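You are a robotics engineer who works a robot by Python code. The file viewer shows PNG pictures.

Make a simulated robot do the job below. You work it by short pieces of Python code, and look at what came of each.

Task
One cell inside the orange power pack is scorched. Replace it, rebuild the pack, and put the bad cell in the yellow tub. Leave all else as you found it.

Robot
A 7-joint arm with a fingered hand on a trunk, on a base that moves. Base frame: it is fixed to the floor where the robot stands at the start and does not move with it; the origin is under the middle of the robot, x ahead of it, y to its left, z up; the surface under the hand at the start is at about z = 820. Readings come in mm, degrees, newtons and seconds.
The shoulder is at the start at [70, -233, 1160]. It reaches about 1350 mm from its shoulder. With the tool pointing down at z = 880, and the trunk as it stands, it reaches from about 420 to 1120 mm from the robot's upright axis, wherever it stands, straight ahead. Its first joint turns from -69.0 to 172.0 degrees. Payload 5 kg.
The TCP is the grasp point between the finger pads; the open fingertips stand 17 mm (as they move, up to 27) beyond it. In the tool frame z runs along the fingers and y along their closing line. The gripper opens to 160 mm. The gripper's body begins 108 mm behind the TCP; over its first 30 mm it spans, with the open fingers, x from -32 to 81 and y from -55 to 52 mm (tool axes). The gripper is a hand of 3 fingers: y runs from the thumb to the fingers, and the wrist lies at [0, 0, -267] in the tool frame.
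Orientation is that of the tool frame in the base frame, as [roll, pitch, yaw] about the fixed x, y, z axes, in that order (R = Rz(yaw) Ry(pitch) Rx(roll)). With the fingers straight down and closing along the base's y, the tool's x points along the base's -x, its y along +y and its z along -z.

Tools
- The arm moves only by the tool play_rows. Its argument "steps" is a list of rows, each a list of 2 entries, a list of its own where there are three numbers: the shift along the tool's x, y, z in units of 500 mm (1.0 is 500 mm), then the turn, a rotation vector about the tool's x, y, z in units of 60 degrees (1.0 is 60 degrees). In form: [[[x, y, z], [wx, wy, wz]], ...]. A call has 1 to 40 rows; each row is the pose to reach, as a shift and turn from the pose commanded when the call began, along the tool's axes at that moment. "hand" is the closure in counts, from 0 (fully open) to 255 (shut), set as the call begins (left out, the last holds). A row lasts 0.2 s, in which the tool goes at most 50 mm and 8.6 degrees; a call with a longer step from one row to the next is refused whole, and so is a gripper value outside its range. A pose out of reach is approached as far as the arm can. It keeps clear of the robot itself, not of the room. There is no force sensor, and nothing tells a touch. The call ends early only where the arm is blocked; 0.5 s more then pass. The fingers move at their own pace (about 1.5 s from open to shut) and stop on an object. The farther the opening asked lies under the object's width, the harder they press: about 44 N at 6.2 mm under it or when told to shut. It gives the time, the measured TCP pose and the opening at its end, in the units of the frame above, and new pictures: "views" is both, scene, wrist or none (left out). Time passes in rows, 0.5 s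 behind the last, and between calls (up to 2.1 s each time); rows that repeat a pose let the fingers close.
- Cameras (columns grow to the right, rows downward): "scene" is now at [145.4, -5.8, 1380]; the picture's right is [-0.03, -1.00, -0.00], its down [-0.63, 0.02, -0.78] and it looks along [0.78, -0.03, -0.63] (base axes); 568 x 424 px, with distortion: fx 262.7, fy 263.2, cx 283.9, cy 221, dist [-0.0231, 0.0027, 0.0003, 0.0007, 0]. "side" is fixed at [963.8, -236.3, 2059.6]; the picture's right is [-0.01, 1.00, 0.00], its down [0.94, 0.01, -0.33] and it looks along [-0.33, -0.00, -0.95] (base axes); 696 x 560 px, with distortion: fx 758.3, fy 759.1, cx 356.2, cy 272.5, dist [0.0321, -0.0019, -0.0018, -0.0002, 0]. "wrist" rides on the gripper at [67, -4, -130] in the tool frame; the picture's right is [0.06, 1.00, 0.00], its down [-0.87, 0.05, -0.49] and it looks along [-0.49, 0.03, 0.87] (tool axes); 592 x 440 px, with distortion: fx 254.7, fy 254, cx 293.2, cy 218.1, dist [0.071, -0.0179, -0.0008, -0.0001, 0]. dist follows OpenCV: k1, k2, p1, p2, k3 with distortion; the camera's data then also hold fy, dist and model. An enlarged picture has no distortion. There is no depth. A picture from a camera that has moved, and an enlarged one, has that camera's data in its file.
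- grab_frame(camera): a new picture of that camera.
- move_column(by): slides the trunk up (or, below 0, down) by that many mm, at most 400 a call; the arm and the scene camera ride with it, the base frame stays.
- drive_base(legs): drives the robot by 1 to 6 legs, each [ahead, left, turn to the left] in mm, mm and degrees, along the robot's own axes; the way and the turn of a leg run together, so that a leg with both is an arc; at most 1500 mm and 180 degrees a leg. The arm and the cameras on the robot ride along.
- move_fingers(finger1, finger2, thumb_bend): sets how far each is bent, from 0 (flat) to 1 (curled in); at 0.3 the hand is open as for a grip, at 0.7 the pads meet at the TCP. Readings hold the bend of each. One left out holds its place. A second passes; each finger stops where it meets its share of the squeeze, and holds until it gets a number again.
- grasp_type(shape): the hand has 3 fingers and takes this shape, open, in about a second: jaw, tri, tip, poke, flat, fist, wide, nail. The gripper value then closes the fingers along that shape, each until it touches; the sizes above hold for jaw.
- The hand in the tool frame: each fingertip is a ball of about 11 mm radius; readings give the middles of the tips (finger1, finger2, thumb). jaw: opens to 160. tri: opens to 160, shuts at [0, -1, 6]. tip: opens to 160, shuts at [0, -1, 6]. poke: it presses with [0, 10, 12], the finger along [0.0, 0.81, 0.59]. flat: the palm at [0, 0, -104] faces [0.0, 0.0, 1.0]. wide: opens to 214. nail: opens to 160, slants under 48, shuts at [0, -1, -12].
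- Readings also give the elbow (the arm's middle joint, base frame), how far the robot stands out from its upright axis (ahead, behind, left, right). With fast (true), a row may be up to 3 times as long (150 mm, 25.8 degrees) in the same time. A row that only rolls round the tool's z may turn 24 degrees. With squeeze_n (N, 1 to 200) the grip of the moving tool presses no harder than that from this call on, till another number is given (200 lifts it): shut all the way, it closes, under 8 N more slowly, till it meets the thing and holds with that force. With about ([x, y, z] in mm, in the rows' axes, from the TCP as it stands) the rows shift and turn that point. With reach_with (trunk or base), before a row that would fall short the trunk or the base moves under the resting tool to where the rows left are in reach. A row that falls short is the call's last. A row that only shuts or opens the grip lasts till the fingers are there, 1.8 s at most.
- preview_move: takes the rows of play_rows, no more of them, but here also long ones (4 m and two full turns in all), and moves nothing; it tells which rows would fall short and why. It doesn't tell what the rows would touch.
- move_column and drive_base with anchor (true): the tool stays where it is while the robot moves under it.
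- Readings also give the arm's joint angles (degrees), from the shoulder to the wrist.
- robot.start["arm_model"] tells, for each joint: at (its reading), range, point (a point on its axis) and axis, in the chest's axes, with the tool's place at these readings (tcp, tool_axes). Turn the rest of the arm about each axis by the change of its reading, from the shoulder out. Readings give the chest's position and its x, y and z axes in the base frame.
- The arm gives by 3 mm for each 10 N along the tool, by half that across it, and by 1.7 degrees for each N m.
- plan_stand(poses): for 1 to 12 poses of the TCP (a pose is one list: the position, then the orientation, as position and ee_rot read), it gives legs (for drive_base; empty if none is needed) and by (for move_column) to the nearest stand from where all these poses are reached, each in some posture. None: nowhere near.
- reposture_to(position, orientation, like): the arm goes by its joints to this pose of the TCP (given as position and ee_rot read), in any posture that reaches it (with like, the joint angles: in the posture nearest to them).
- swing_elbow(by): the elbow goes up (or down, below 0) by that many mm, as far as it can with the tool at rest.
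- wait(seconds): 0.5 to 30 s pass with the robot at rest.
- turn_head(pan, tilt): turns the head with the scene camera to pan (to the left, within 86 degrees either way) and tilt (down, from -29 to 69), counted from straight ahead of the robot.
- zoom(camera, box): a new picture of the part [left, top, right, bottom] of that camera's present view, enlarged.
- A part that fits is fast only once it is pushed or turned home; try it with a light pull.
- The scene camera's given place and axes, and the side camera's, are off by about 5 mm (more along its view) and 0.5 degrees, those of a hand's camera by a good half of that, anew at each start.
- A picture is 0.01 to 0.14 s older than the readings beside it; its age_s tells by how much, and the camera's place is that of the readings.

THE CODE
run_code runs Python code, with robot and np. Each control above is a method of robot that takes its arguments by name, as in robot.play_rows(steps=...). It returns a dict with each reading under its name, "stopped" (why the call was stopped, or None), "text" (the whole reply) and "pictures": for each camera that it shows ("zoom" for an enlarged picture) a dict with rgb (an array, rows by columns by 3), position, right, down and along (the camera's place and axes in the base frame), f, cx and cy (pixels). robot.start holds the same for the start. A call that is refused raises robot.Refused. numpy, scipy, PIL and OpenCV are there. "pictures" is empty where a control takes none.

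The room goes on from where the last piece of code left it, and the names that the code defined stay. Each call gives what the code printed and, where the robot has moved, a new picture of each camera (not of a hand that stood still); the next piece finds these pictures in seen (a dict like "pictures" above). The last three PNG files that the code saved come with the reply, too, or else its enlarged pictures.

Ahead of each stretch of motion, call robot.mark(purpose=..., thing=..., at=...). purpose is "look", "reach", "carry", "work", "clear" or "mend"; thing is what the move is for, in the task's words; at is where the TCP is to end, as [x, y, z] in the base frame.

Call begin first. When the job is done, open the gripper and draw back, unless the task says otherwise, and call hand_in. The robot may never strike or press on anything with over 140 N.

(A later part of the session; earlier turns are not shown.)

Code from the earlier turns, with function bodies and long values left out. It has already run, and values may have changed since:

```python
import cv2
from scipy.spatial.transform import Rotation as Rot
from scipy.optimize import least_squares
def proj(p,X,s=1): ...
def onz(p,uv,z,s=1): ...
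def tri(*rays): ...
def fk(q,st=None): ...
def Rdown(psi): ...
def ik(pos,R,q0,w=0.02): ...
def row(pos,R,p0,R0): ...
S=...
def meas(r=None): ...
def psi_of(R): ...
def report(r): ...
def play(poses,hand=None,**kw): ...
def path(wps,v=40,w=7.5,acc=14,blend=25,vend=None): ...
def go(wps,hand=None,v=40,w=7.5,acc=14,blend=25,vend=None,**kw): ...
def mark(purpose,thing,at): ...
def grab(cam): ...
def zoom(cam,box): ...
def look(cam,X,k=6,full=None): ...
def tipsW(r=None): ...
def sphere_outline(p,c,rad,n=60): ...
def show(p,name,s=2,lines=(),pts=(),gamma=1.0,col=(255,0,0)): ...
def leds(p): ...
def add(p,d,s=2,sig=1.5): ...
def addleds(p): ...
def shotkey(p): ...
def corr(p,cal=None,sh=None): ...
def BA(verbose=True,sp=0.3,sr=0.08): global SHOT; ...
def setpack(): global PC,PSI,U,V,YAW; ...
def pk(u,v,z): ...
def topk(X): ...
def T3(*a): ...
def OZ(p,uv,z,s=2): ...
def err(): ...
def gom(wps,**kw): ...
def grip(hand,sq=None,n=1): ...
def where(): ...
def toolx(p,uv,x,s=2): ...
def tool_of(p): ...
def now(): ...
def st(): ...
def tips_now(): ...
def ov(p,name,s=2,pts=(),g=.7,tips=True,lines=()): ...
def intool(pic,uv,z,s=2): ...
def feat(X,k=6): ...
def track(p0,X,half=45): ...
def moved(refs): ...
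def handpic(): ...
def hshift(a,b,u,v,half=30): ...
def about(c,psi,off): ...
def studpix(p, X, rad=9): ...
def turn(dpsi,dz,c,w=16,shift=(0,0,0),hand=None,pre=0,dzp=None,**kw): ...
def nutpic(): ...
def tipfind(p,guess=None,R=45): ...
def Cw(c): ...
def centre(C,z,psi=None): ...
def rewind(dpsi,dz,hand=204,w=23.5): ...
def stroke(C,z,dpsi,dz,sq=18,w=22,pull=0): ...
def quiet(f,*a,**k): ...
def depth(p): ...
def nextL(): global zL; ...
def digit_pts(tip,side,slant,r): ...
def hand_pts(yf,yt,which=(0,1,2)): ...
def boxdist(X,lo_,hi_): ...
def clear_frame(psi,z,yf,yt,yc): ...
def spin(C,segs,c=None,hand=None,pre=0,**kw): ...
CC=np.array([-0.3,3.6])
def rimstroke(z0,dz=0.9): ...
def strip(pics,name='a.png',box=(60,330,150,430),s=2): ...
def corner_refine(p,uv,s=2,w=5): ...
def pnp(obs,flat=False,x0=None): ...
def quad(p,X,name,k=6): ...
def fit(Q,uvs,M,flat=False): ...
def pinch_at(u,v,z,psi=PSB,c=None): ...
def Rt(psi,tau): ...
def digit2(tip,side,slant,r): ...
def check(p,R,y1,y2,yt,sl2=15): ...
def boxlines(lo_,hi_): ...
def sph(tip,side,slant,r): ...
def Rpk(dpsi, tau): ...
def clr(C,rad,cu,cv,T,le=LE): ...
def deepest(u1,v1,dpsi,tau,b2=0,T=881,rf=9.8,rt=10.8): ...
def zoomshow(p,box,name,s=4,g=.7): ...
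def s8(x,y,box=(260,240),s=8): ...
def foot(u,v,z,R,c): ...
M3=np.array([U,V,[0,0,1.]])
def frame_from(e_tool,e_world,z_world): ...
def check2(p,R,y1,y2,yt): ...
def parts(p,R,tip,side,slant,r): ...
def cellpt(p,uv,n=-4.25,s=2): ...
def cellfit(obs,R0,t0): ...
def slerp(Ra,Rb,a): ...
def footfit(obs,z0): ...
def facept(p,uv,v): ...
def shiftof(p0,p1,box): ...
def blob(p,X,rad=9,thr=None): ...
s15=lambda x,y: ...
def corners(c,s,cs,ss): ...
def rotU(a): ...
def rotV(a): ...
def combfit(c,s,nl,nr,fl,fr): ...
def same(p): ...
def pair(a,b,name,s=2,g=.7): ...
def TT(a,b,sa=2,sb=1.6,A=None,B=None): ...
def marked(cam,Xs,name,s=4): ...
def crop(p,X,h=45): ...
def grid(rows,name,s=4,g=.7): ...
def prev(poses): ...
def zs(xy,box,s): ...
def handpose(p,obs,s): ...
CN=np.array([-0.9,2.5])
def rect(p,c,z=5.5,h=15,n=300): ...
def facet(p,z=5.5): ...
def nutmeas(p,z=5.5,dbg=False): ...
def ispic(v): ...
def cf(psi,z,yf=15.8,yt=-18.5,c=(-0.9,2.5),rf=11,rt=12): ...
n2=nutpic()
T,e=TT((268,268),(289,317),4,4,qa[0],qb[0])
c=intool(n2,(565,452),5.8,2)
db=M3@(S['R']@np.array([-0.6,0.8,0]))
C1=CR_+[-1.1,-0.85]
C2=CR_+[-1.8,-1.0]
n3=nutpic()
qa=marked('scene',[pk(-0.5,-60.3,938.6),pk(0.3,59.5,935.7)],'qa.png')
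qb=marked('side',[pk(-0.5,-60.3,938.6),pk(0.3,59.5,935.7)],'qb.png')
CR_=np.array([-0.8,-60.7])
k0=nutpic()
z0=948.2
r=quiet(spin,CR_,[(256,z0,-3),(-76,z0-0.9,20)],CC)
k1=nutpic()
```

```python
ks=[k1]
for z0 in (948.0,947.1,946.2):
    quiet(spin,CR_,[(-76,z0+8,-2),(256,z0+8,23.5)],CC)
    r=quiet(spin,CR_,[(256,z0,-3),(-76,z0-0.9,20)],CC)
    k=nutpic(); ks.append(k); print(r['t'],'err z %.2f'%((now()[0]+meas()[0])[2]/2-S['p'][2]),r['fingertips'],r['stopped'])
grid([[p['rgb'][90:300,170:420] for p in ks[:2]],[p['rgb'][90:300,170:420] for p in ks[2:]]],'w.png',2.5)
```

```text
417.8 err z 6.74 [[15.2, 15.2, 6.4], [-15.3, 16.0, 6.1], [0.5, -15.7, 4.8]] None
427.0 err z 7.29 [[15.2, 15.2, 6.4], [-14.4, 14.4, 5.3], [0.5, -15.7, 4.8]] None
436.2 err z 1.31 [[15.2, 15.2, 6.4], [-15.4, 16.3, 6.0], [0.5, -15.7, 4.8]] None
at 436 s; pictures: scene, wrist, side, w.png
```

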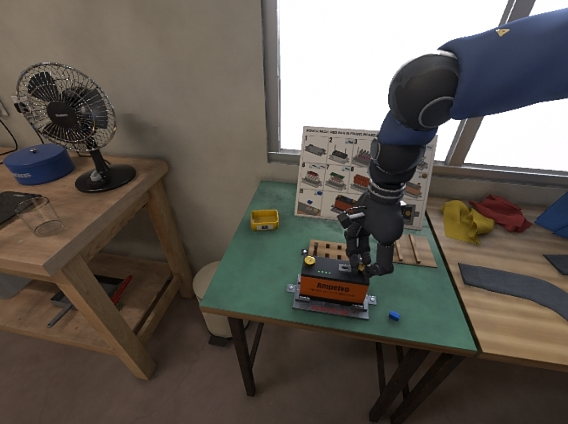

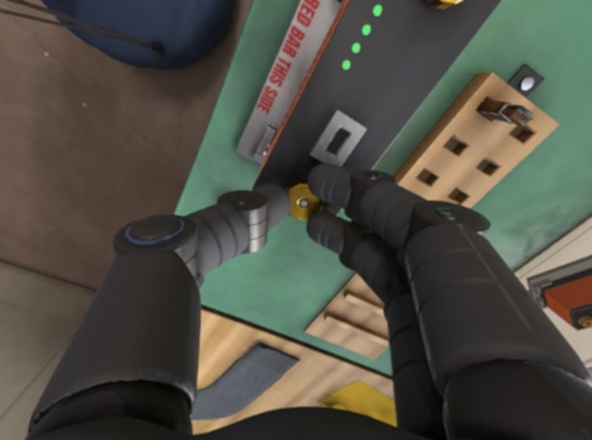

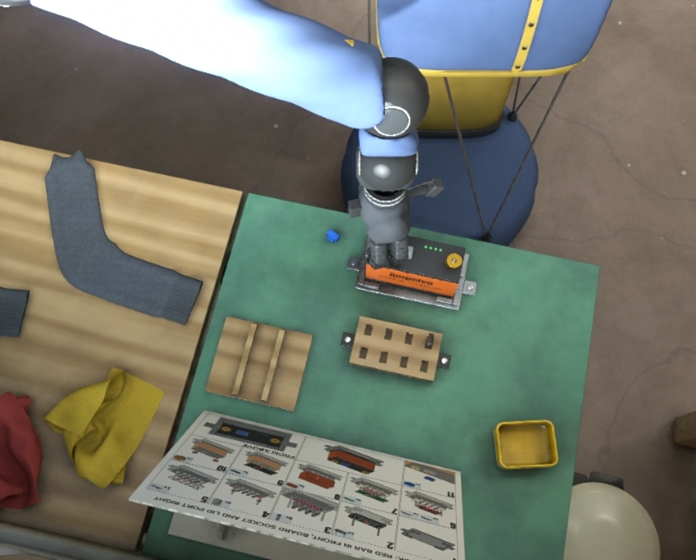

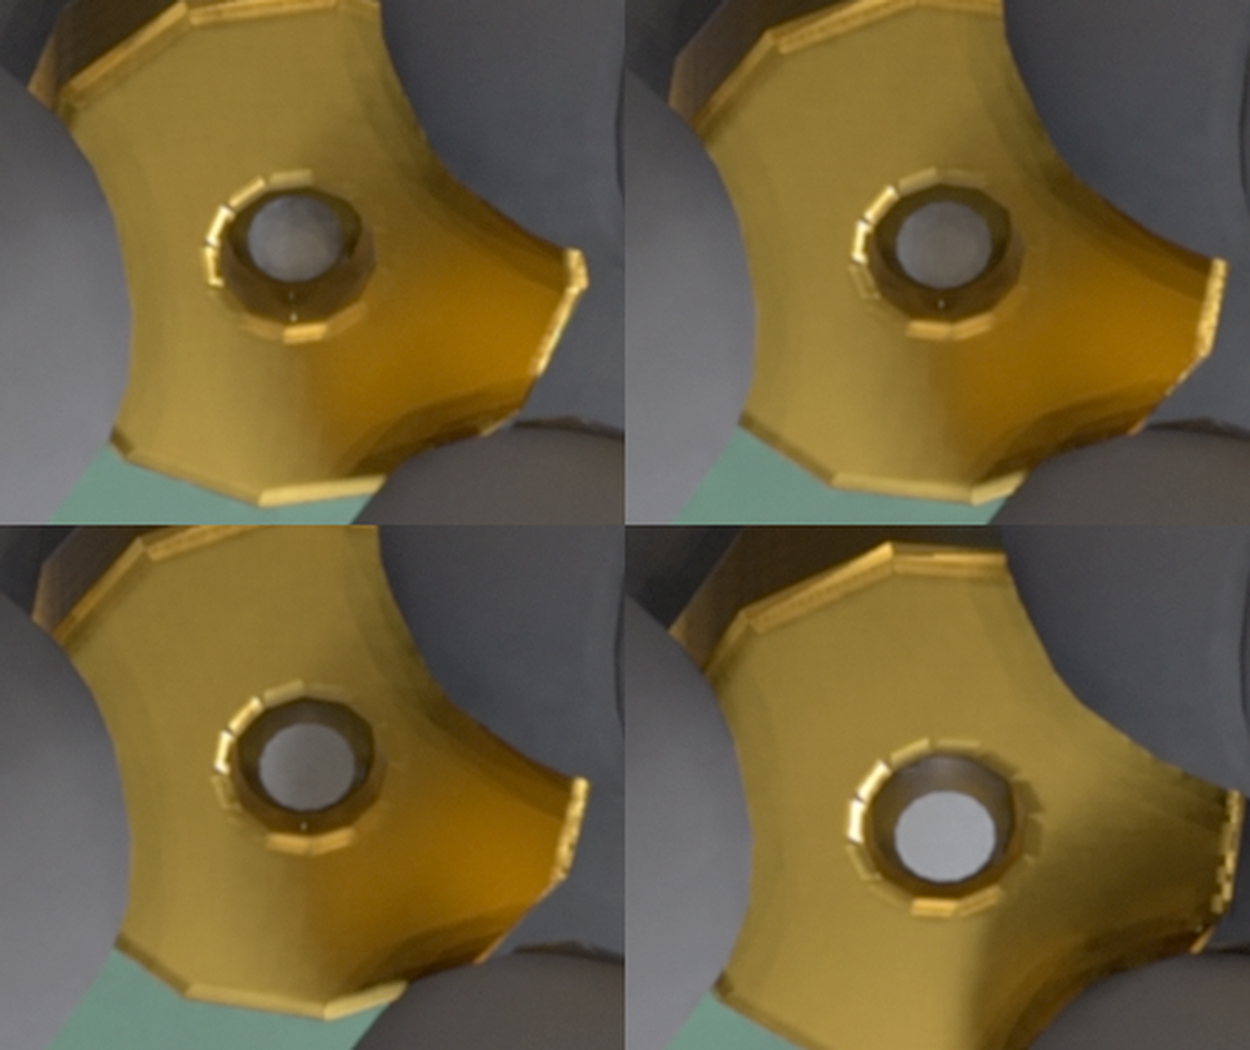

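```python
quiet(spin,CR_,[(-76,954,-2),(130,954,23.5)],CC)
r=quiet(spin,CR_,[(130,944.6,-3),(-40,944.1,18)],CC)
k=nutpic(); ks.append(k); print(r['t'],'err z %.2f'%((now()[0]+meas()[0])[2]/2-S['p'][2]),r['fingertips'],r['stopped'])
grid([[p['rgb'][110:320,170:420] for p in ks[-2:]]],'w.png',2.5)
for p in ks[-2:]:
    try: print(nutmeas(p,11))
    except Exception as e: print(e)
```

```text
442.9 err z 7.96 [[15.5, 15.4, 6.5], [-14.8, 13.5, 6.5], [0.5, -15.7, 4.8]] None
(np.float64(1.574), np.float64(-0.5), np.float64(15.5), 0.019, np.float64(2.03))
(np.float64(2.758), np.float64(-13.4), np.float64(26.7), 0.015, np.float64(1.95))
at 444 s; pictures: scene, wrist, side, w.png
```

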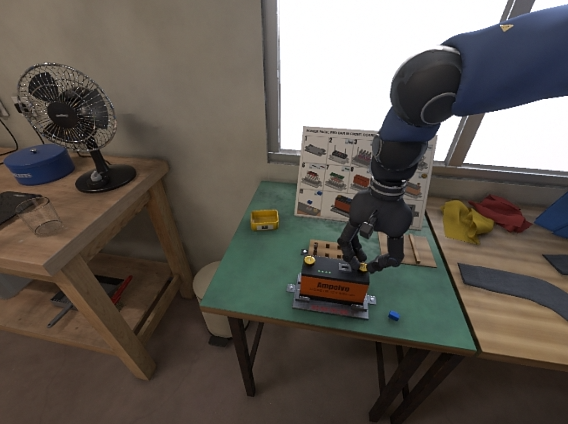

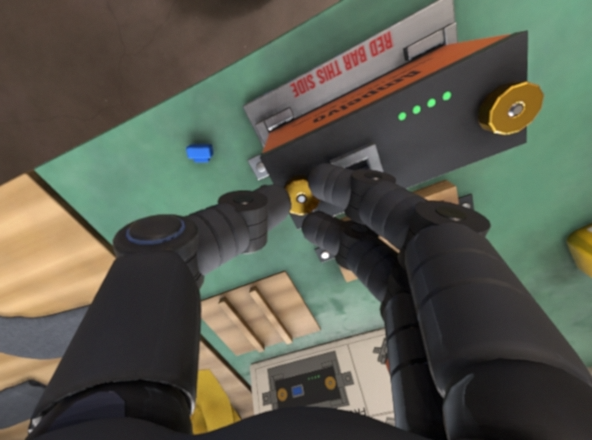

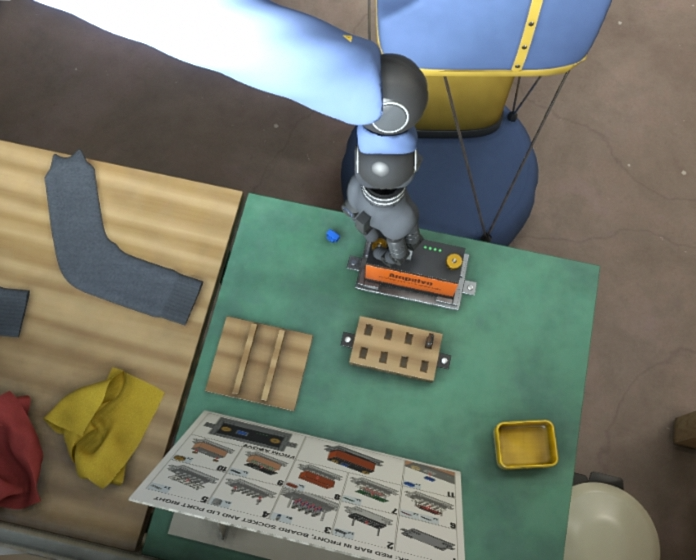

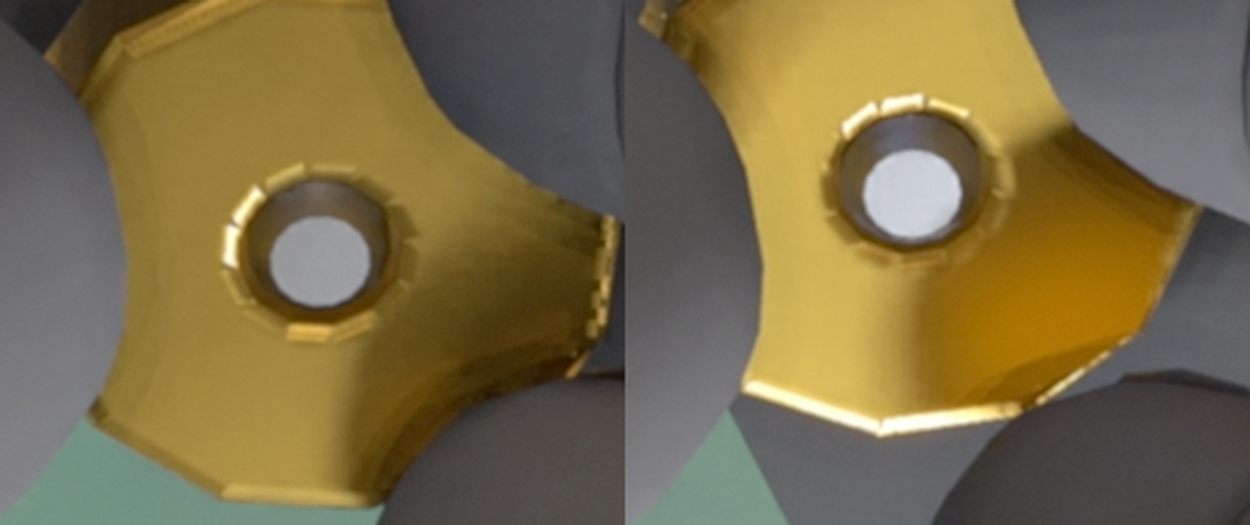

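```python
quiet(spin,CR_,[(-40,955,-2)],CC)
quiet(spin,CR_,[(121,955,23.5)],CN,214)
quiet(spin,CR_,[(121,939.4,-4)],CN)
quiet(play,[(S['p'],S['R'])]*2,255,squeeze_n=22)
j0=nutpic()
r=turn(-50,-0.15,CN,w=14); j1=nutpic()
for p in (j0,j1):
    try: print(nutmeas(p),facet(p)[:2])
    except Exception as e: print(e)
pair(j0,j1,'w.png',1.3)
```

```text
t 454.6 pos [ 535.3 -198.3  939.7] err [0.   1.58 0.45] psi 71.40 roterr [ 0.31 -0.32  0.4 ] gap 12.1 stopped None
   tips [[14.9, 15.1, 5.6], [-15.3, 14.7, 6.2], [0.5, -18.6, 5.0]] q [133.8, 41.3, -123.7, 136.9, -65.3, 19.4, 19.1]
(np.float64(1.919), np.float64(-4.1), np.float64(24.9), 0.009, np.float64(2.05)) (np.float32(-4.3657646), np.float32(0.7147081))
code174:6: RuntimeWarning: invalid value encountered in scalar divide
  w=np.clip(g-0.5*g[k],0,None)*(np.abs(rr-rr[k])<0.3); return (rr*w).sum()/w.sum()
Residuals are not finite in the initial point.
at 455 s; pictures: scene, wrist, side, w.png
```

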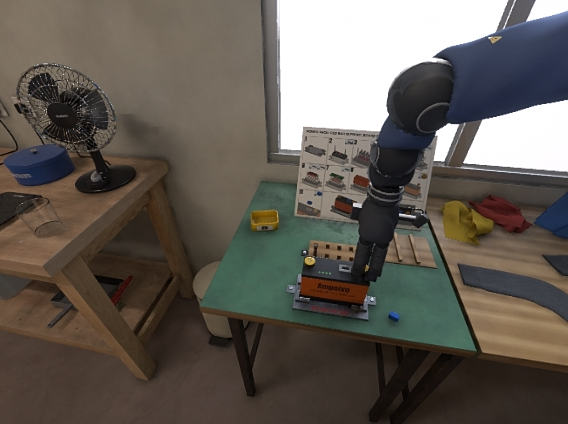

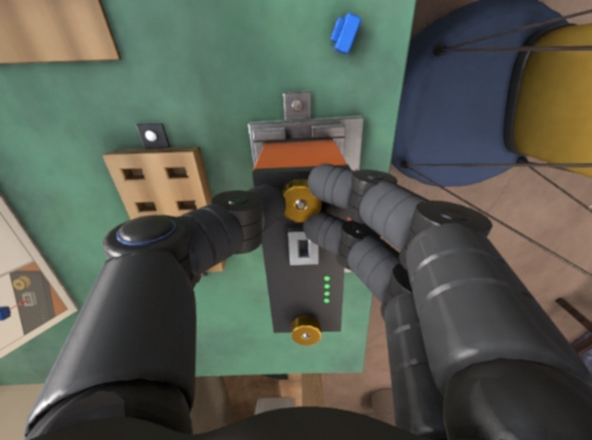

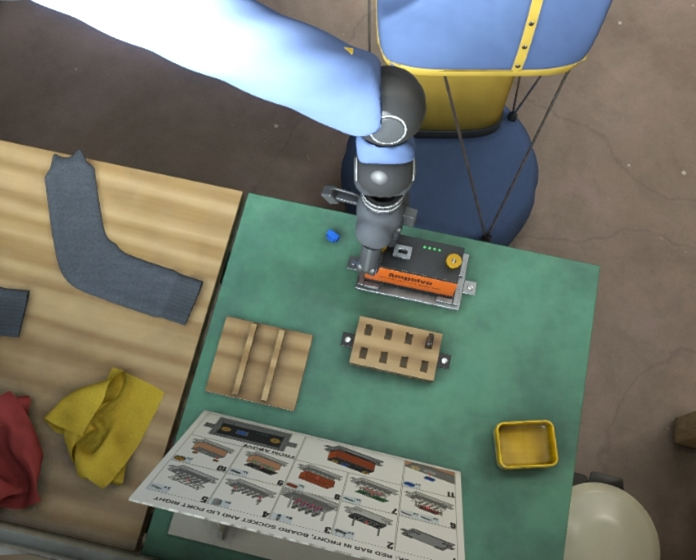

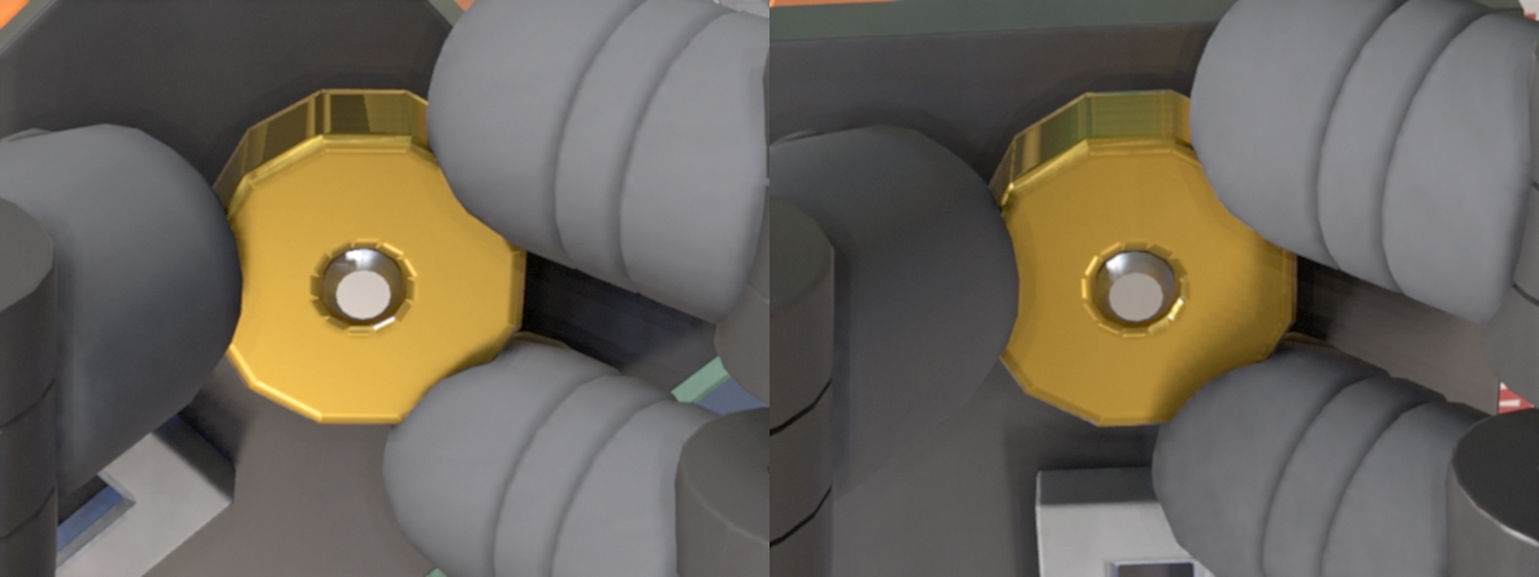

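```python
quiet(spin,CR_,[(120,939.3,20)],CN,218,1)
quiet(play,[(S['p'],S['R'])]*2,255,squeeze_n=22)
j2=nutpic()
r=turn(-49,-0.1,CN,w=14); j3=nutpic()
for p in (j2,j3):
    try: print(nutmeas(p))
    except Exception as e: print(e)
cc=np.array([0.2,2.0])
grid([[rect(p,cc,5.5) for p in (j0,j1)],[rect(p,cc,5.5) for p in (j2,j3)]],'a.png',1.8)
cs=look('scene',pk(0,0,890),4.5); show(cs,'s.png',2,gamma=.7)
```

```text
t 459.6 pos [ 535.5 -197.3  941. ] err [0.2  2.58 1.8 ] psi 71.10 roterr [ 0.16 -0.16  0.1 ] gap 13.2 stopped None
   tips [[14.7, 16.0, 6.4], [-14.8, 15.7, 5.6], [-0.3, -18.4, 4.1]] q [133.9, 41.2, -123.6, 136.8, -65.4, 19.6, 19.3]
Residuals are not finite in the initial point.
Residuals are not finite in the initial point.
at 460 s; pictures: scene, wrist, side, a.png, s.png
```

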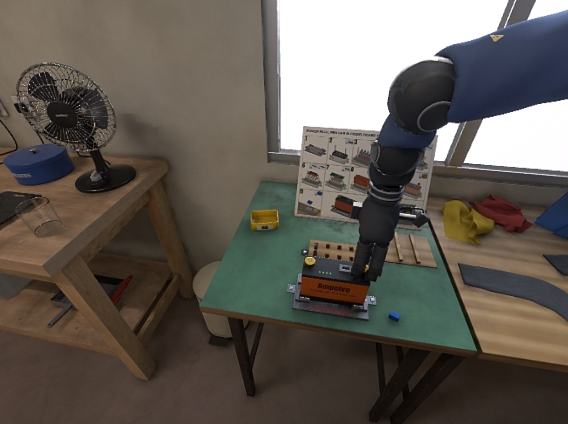

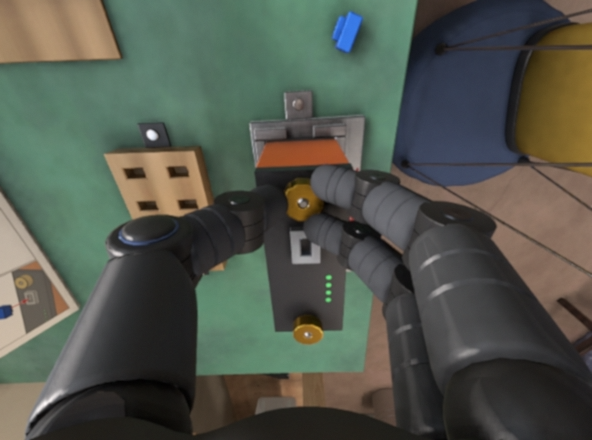

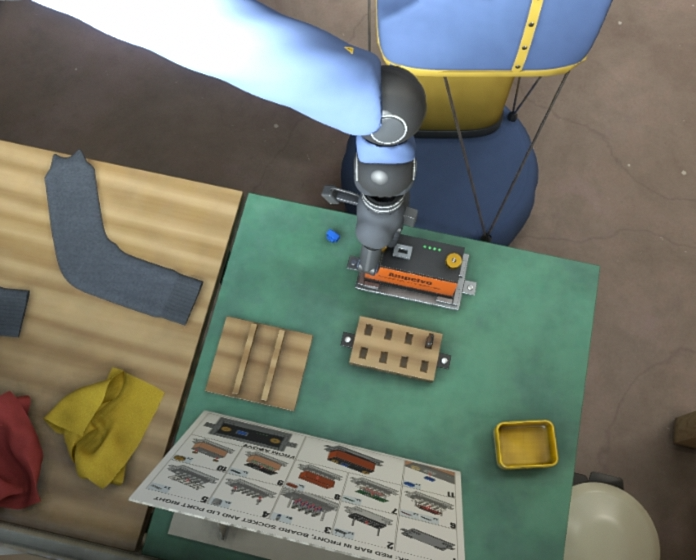

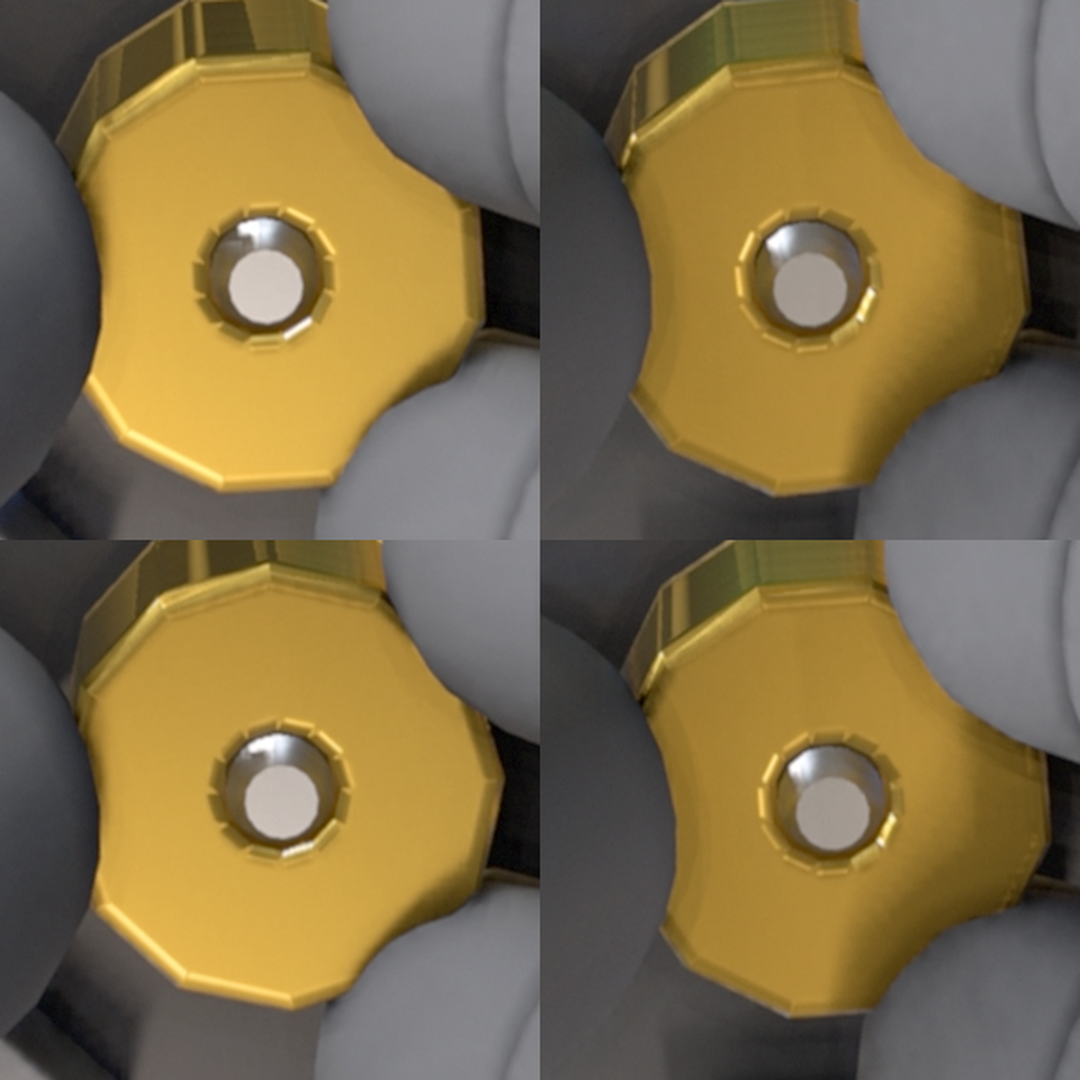

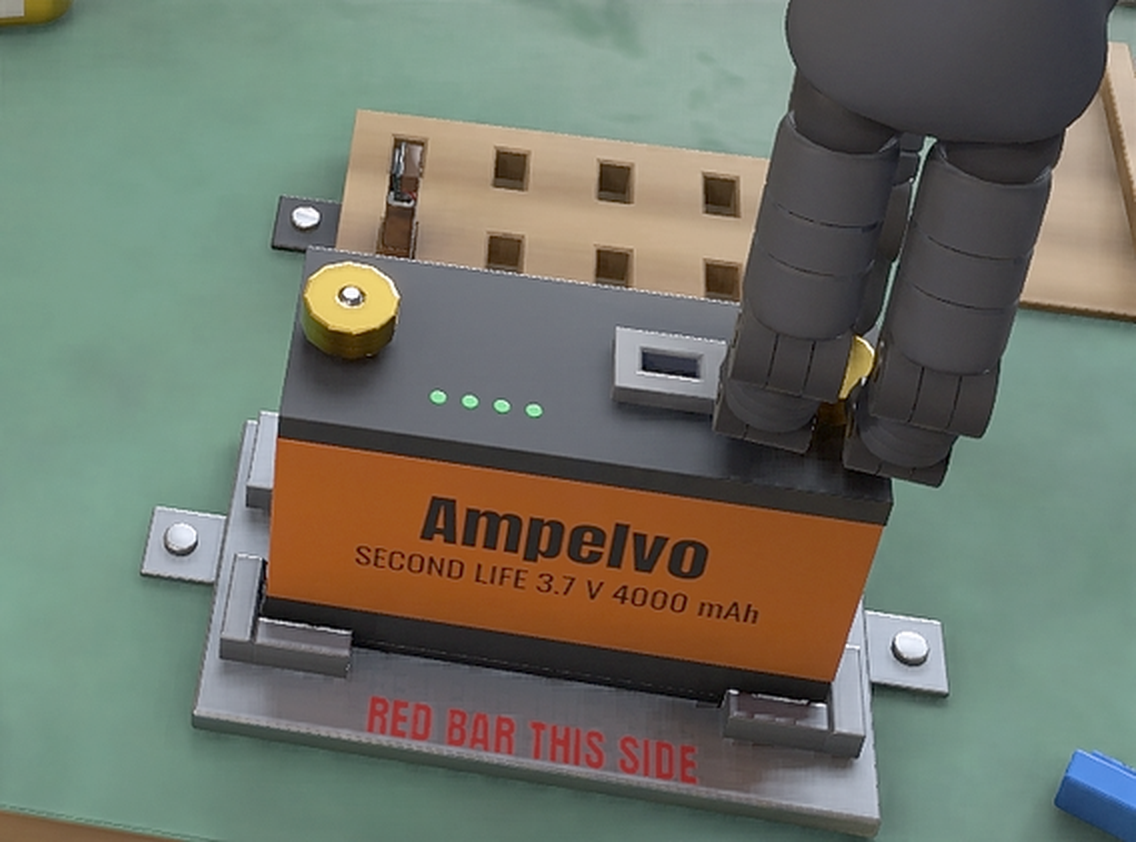

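```python
Xp=pk(-38,-150,825)
gw=look('wrist',Xp,6); gs=look('scene',Xp,6); gd=look('side',Xp,6)
def cropshow(p,X,name,h=90,s=6,g=.7):
    u,v=np.round(proj(corr(p),X)[0]).astype(int); H,W=p['rgb'].shape[:2]; u=int(np.clip(u,h,W-h)); v=int(np.clip(v,h,H-h))
    z=dict(p); z['rgb']=p['rgb'][v-h:v+h,u-h:u+h]; z['cx']-=u-h; z['cy']-=v-h; show(corr(z),name,s,gamma=g); return z
zw=cropshow(gw,Xp,'w.png',160,3); zs_=cropshow(gs,Xp,'s.png',70,7); zd=cropshow(gd,Xp,'d.png',80,6)
```

```text
at 460 s; pictures: w.png, s.png, d.png
```

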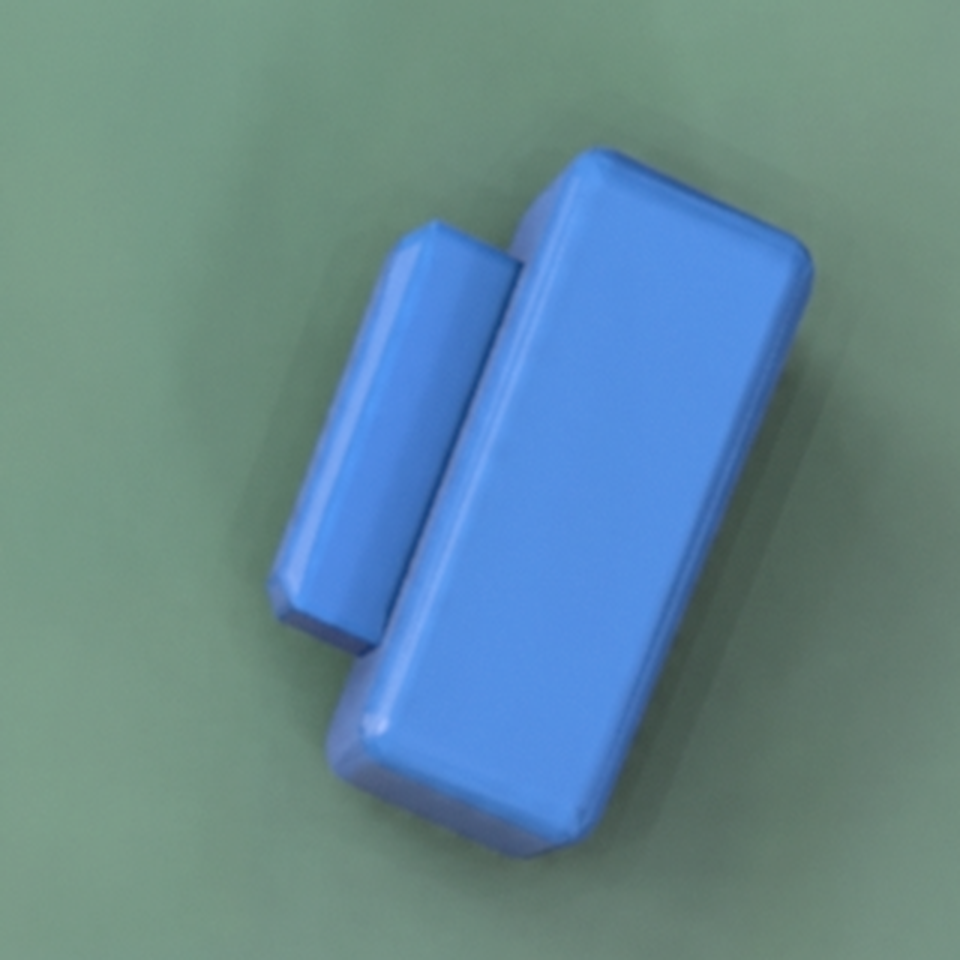

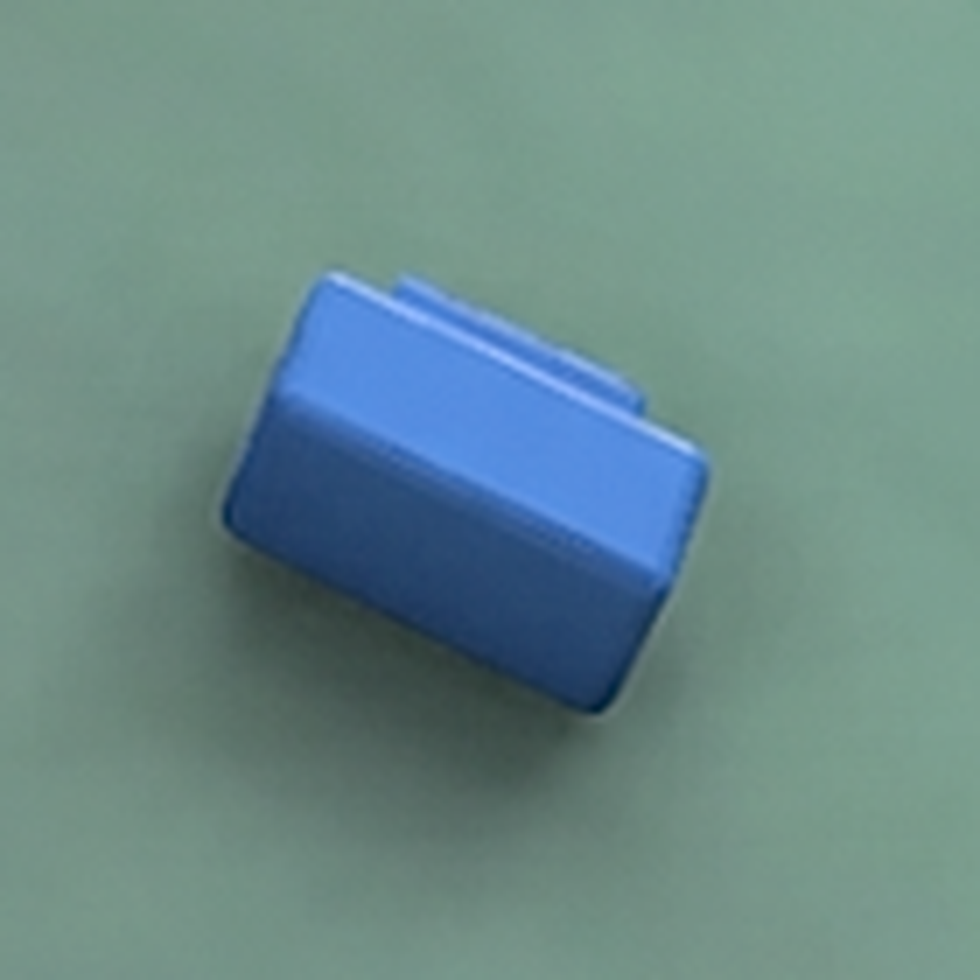

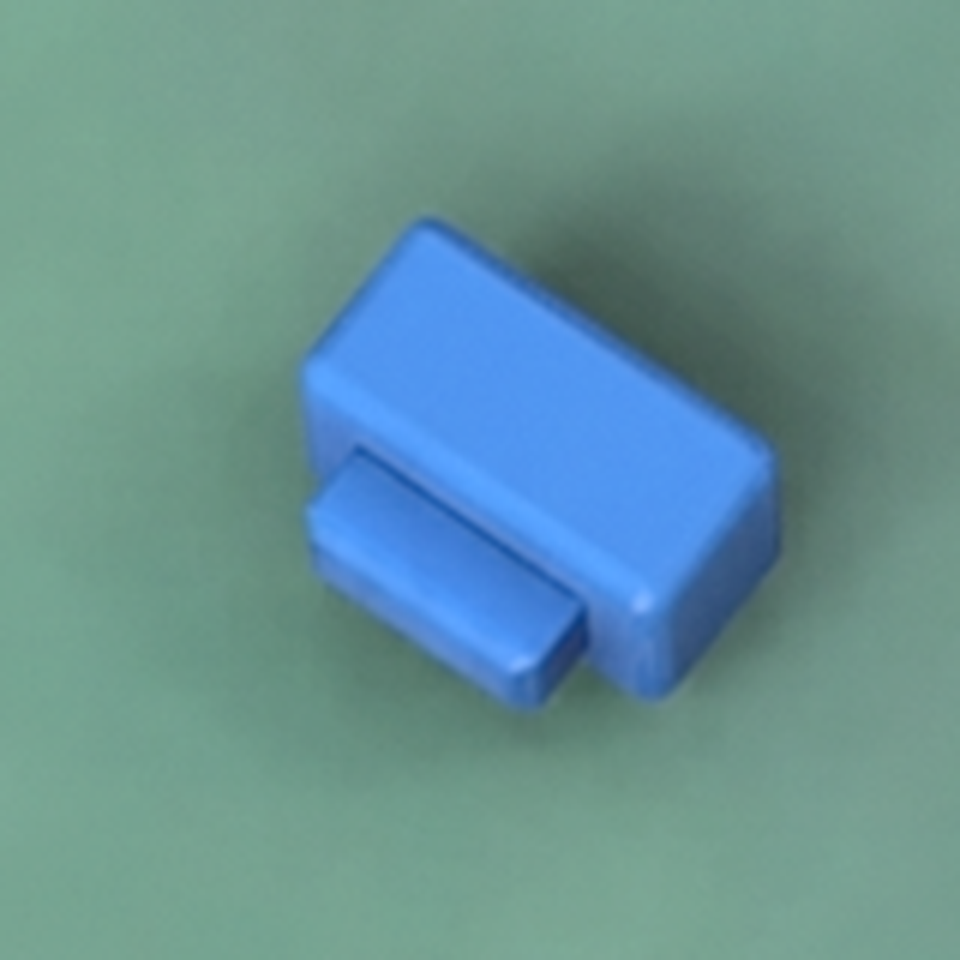

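```python
def bluemask(p,s=4):
    a=cv2.resize(p['rgb'],None,fx=s,fy=s,interpolation=cv2.INTER_CUBIC).astype(float); q=(a[...,2]-a[...,1])/(a[...,2]+a[...,1]+10)
    m=(q>0.06).astype(np.uint8); n,lab,stt,cen=cv2.connectedComponentsWithStats(m); k=1+np.argmax(stt[1:,4]); ys,xs=np.nonzero(lab==k); return np.c_[xs,ys].astype(float)
ang=np.radians(np.arange(0,360,7.5)); DIRS=np.c_[np.cos(ang),np.sin(ang)]
def plugpts(d):
    L,H,W,l,h,b_=d; r=1.0
    head=[(sx*(L/2-r),t,sz*(W/2-r)) for sx in (-1,1) for sz in (-1,1) for t in (-r,-H+r)]
    tong=[(sx*(l/2-r*.9),h-r*.9,sz*(b_/2-r*.9)) for sx in (-1,1) for sz in (-1,1)]
    return np.array(head+tong),np.array([r]*8+[r*.9]*4)
views=[(corr(p),(bluemask(p)@DIRS.T).max(0)) for p in (zw,zs_,zd)]
def plugres(x):
    c=pk(*x[:3]); a=np.radians(x[3]); t=np.cos(a)*U+np.sin(a)*V; w_=np.array([0,0,1.]); e=np.cross(t,w_); Rp=np.array([e,t,w_]).T
    pts,rr=plugpts(x[4:10]); X=c+pts@Rp.T; res=[]
    for i,(p,sup) in enumerate(views):
        uv=proj(p,X,4); dep=(X-np.array(p['position']))@np.array(p['along']); k=4*p['f']/dep
        if i==0: uv=uv+x[10:12]*k.mean()
        res.append(((uv@DIRS.T+(rr*k)[:,None]).max(0)-sup)/k.mean())
    return np.r_[np.concatenate(res),(x[2]-x[6]/2-819.3)*1.0,x[10:12]*0.05]
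so=least_squares(plugres,[-33,-152,826,-25,22,10,14,14,4.5,6,0,0],loss='soft_l1',f_scale=.1); print(so.x.round(2),np.abs(so.fun).max(),np.abs(so.fun).mean()); PX=so.x.copy()
```

```text
[ -34.3  -149.74  826.54  -22.98   22.13   11.03   12.98   13.46    5.09    6.18    1.74   -0.95] 0.7484317167945846 0.1092898886551059
at 460 s; pictures: none, as the robot has not moved
```

```python
cs=look('scene',pk(-20,-62,938),10); show(cs,'s.png',2,gamma=.5)
cd=look('side',pk(22,-62,938),10); show(cd,'d.png',1.5,gamma=.6)
am=robot.start['arm_model']; print(am)
```

```text
{'at': [120.8, 13.29, -103.39, 91.28, -83.72, 29.53, 76.09], 'range': [[-66.0, 170.0], [-23.0, 147.0], [-147.0, 147.0], [2.0, 144.0], [-84.0, 84.0], [-115.0, 115.0], [-172.0, 172.0]], 'point': [[64.4, -142.9, 1.1], [64.4, -230.9, 1.3], [204.8, -269.4, 86.1], [544.2, -323.7, 280.5], [699.8, 72.1, 258.6], [745.6, 60.6, 177.1], [746.1, 60.4, 122.1]], 'axis': [[0.0, -1.0, 0.002], [0.5162, -0.0017, -0.8564], [0.8335, -0.2288, 0.5029], [-0.4566, 0.2272, 0.8602], [0.8403, -0.2075, 0.5009], [0.2406, 0.9706, -0.0014], [0.0086, -0.0036, -1.0]], 'slides': [False, False, False, False, False, False, False], 'tcp': [747.9, 59.7, -89.6], 'tool_axes': [[-1.0, 0.0002, -0.0086], [0.0002, 1.0, -0.0036], [0.0086, -0.0036, -1.0]]}
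at 460 s; pictures: s.png, d.png
```

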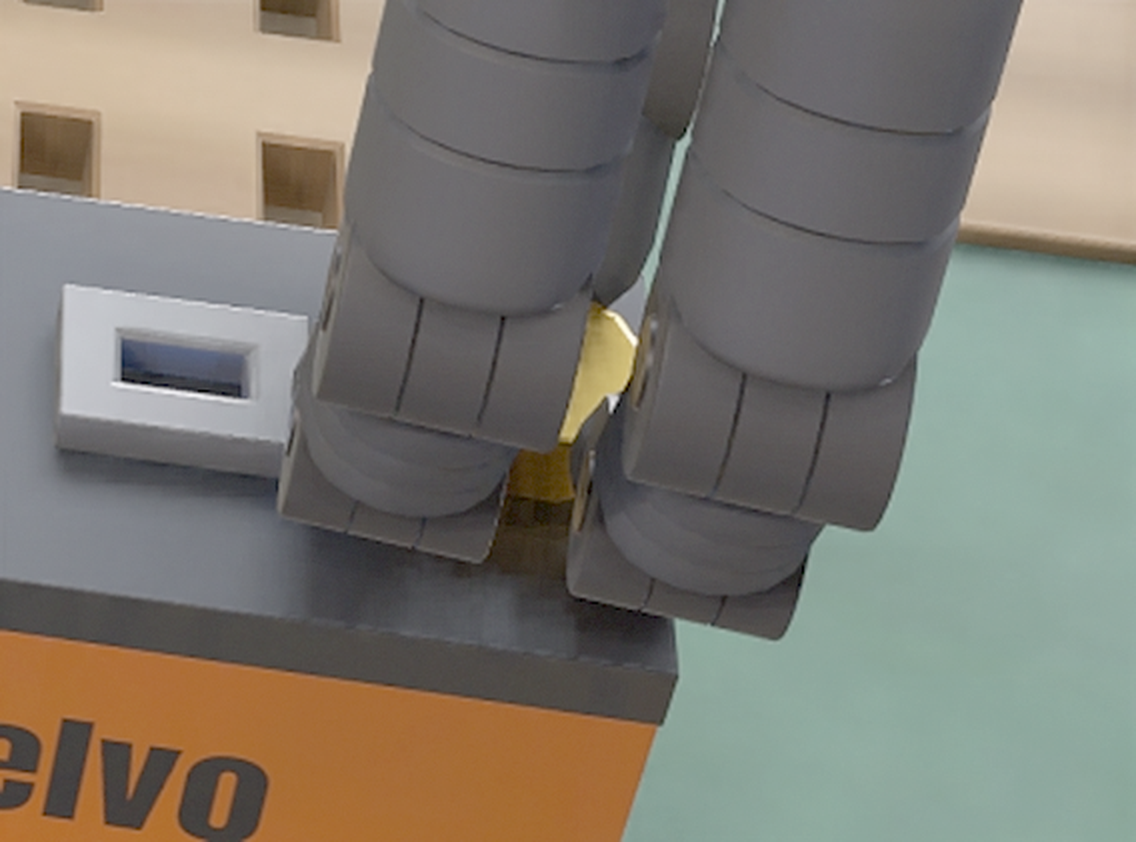

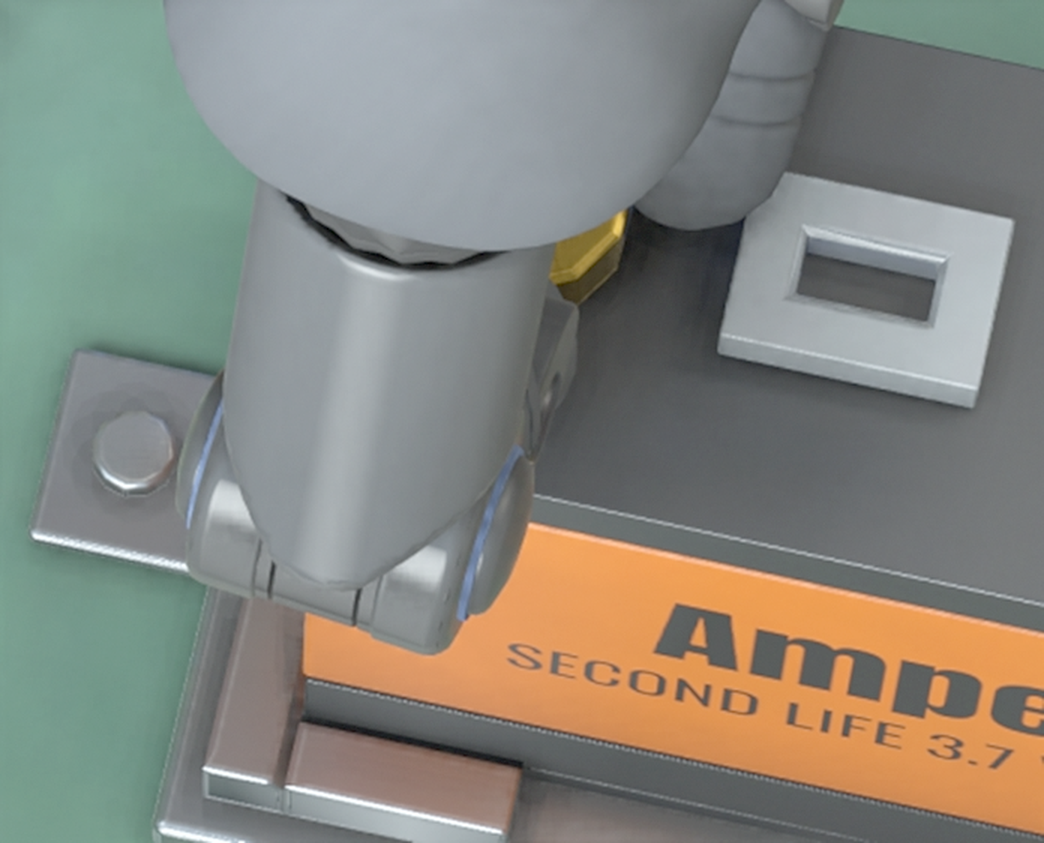

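```python
from scipy.spatial.transform import Rotation
tdir=np.cos(np.radians(PX[3]))*U+np.sin(np.radians(PX[3]))*V; ZZ=np.array([0,0,1.]); edir=np.cross(tdir,ZZ)   # edir points to the right
PSH=pk(PX[0],PX[1],826.2)
def grasp_R(th,e_tool,e_w,t_w):
    zt=np.sin(np.radians(th))*t_w-np.cos(np.radians(th))*ZZ
    return frame_from(e_tool,e_w,zt)
eB=np.array([-15,39.9,1.]); cB=np.array([-7.5,-0.45,5.5]); eA=np.array([15,39.9,1.]); cA=np.array([7.5,-0.45,5.5])
def ik2(pos,R,q0,dz=0,dx=0,dy=0,w=0.02):
    return ik(pos-np.array([dx,dy,dz]),R,q0,w)
q0=S['last']['joint angles']
def chain(poses,q,**k):
    out=[]
    for p,R in poses:
        q,e=ik2(p,R,q,**k); out.append((q,e))
    return out
for th in (45,55,65):
    Rp=grasp_R(th,eB,edir,tdir); Pp=PSH-8.5*tdir+5*ZZ-Rp@cB
    Ri=grasp_R(th-90,eB,-V,U); Pi=pk(5,-21,939)-Ri@cB
    for dz,dx in ((0,0),(150,0),(250,0),(350,0),(0,-200),(100,-200),(0,-300)):
        R0=Rdown(166); P0=pk(-30,-130,990)
        seq=[(S['p'],S['R']),(P0,Rdown(120)),(P0,R0)]+[(P0+(Pp-P0)*a,R0@Rot.from_rotvec(Rot.from_matrix(R0.T@Rp).as_rotvec()*a).as_matrix()) for a in (.25,.5,.75,1)]
        o=chain(seq,q0,dz=dz,dx=dx)
        seq=[(Pp+(Pi-Pp)*a+[0,0,60*np.sin(np.pi*a)],Rp@Rot.from_rotvec(Rot.from_matrix(Rp.T@Ri).as_rotvec()*a).as_matrix()) for a in (.25,.5,.75,1)]
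        o2=chain(seq,o[-1][0],dz=dz,dx=dx)
        print(th,dz,dx,'pick',o[-1][0].round(),round(o[-1][1],1),'ins',o2[-1][0].round(),round(o2[-1][1],1))
def rpy(R): return list(map(float,Rot.from_matrix(R).as_euler('xyz',degrees=True)))
Rp=grasp_R(55,eB,edir,tdir); Pp=PSH-8.5*tdir+5*ZZ-Rp@cB; Ri=grasp_R(-35,eB,-V,U); Pi=pk(5,-21,939)-Ri@cB
print(robot.plan_stand(poses=[list(map(float,Pp))+rpy(Rp),list(map(float,Pi))+rpy(Ri)])['text'])
```

```text
45 0 0 pick [ 125.   -7. -147.  144.  -71.  -15.  -27.] 90.6 ins [ 131.   22. -147.  109.  -47.   69. -114.] 0.0
45 150 0 pick [ 104.    1. -147.  144.  -84.  -33.  -18.] 49.2 ins [ 117.   23. -146.  106.  -46.   58. -115.] 0.0
45 250 0 pick [  93.   12. -147.  135.  -84.  -46.  -30.] 62.8 ins [ 100.   28. -131.   99.  -65.   47. -125.] 0.0
45 350 0 pick [  80.   16. -147.  124.  -84.  -58.  -36.] 55.8 ins [  89.   27. -128.   92.  -66.   41. -130.] 0.0
45 0 -200 pick [ 126.   13. -147.  135.  -71.  -28.  -52.] 0.0 ins [ 118.   10. -147.   74.  -84.   78. -158.] 24.3
45 100 -200 pick [ 113.   13. -147.  130.  -76.  -37.  -49.] 0.0 ins [ 109.    9. -147.   68.  -84.   75. -160.] 8.5
45 0 -300 pick [ 125.   16. -147.  122.  -66.  -26.  -67.] 0.0 ins [ 115.    8. -147.   62.  -84.   77. -160.] 70.8
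55 0 0 pick [ 116.  -18. -147.  144.  -84.  -12.   -7.] 89.6 ins [ 136.   23. -147.  115.  -43.   60. -109.] 0.0
55 150 0 pick [ 106.  -11. -147.  144.  -84.  -23.   -7.] 85.6 ins [ 119.   26. -142.  112.  -48.   46. -112.] 0.0
55 250 0 pick [  94.    8. -147.  133.  -84.  -41.  -28.] 110.3 ins [ 102.   31. -130.  106.  -61.   36. -119.] 0.0
55 350 0 pick [  79.   18. -147.  122.  -84.  -61.  -38.] 103.1 ins [  93.   29. -129.  100.  -60.   31. -122.] 0.0
55 0 -200 pick [ 120.    6. -147.  135.  -84.  -33.  -36.] 3.0 ins [ 122.   12. -147.   79.  -70.   72. -143.] 0.0
55 100 -200 pick [ 110.    9. -147.  129.  -84.  -39.  -39.] 23.2 ins [ 114.   15. -142.   78.  -69.   64. -140.] 0.0
55 0 -300 pick [ 120.   10. -147.  123.  -77.  -34.  -54.] 0.0 ins [ 116.    7. -147.   61.  -84.   73. -160.] 32.1
65 0 0 pick [ 117.  -23. -147.  144.  -84.   -8.   -2.] 92.1 ins [ 140.   24. -147.  120.  -41.   50. -104.] 0.0
65 150 0 pick [ 107.  -23. -147.  144.  -84.  -13.    3.] 116.4 ins [ 125.   24. -147.  118.  -40.   36. -105.] 0.0
65 250 0 pick [  97.   -3. -147.  132.  -84.  -28.  -19.] 156.3 ins [ 106.   31. -132.  113.  -56.   25. -112.] 0.0
65 350 0 pick [  77.   22. -147.  120.  -84.  -71.  -42.] 149.0 ins [  95.   31. -130.  107.  -57.   19. -116.] 0.0
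65 0 -200 pick [ 122.    3. -147.  134.  -84.  -30.  -35.] 50.3 ins [ 124.   18. -139.   87.  -67.   58. -132.] 0.0
65 100 -200 pick [ 111.    8. -147.  127.  -84.  -38.  -39.] 72.1 ins [ 115.   21. -134.   87.  -68.   49. -131.] 0.0
65 0 -300 pick [ 118.    8. -147.  122.  -84.  -37.  -47.] 24.8 ins [ 118.    7. -147.   65.  -75.   68. -150.] 0.0
legs: []
by: 300.0
at 460 s; pictures: scene, wrist, side
```

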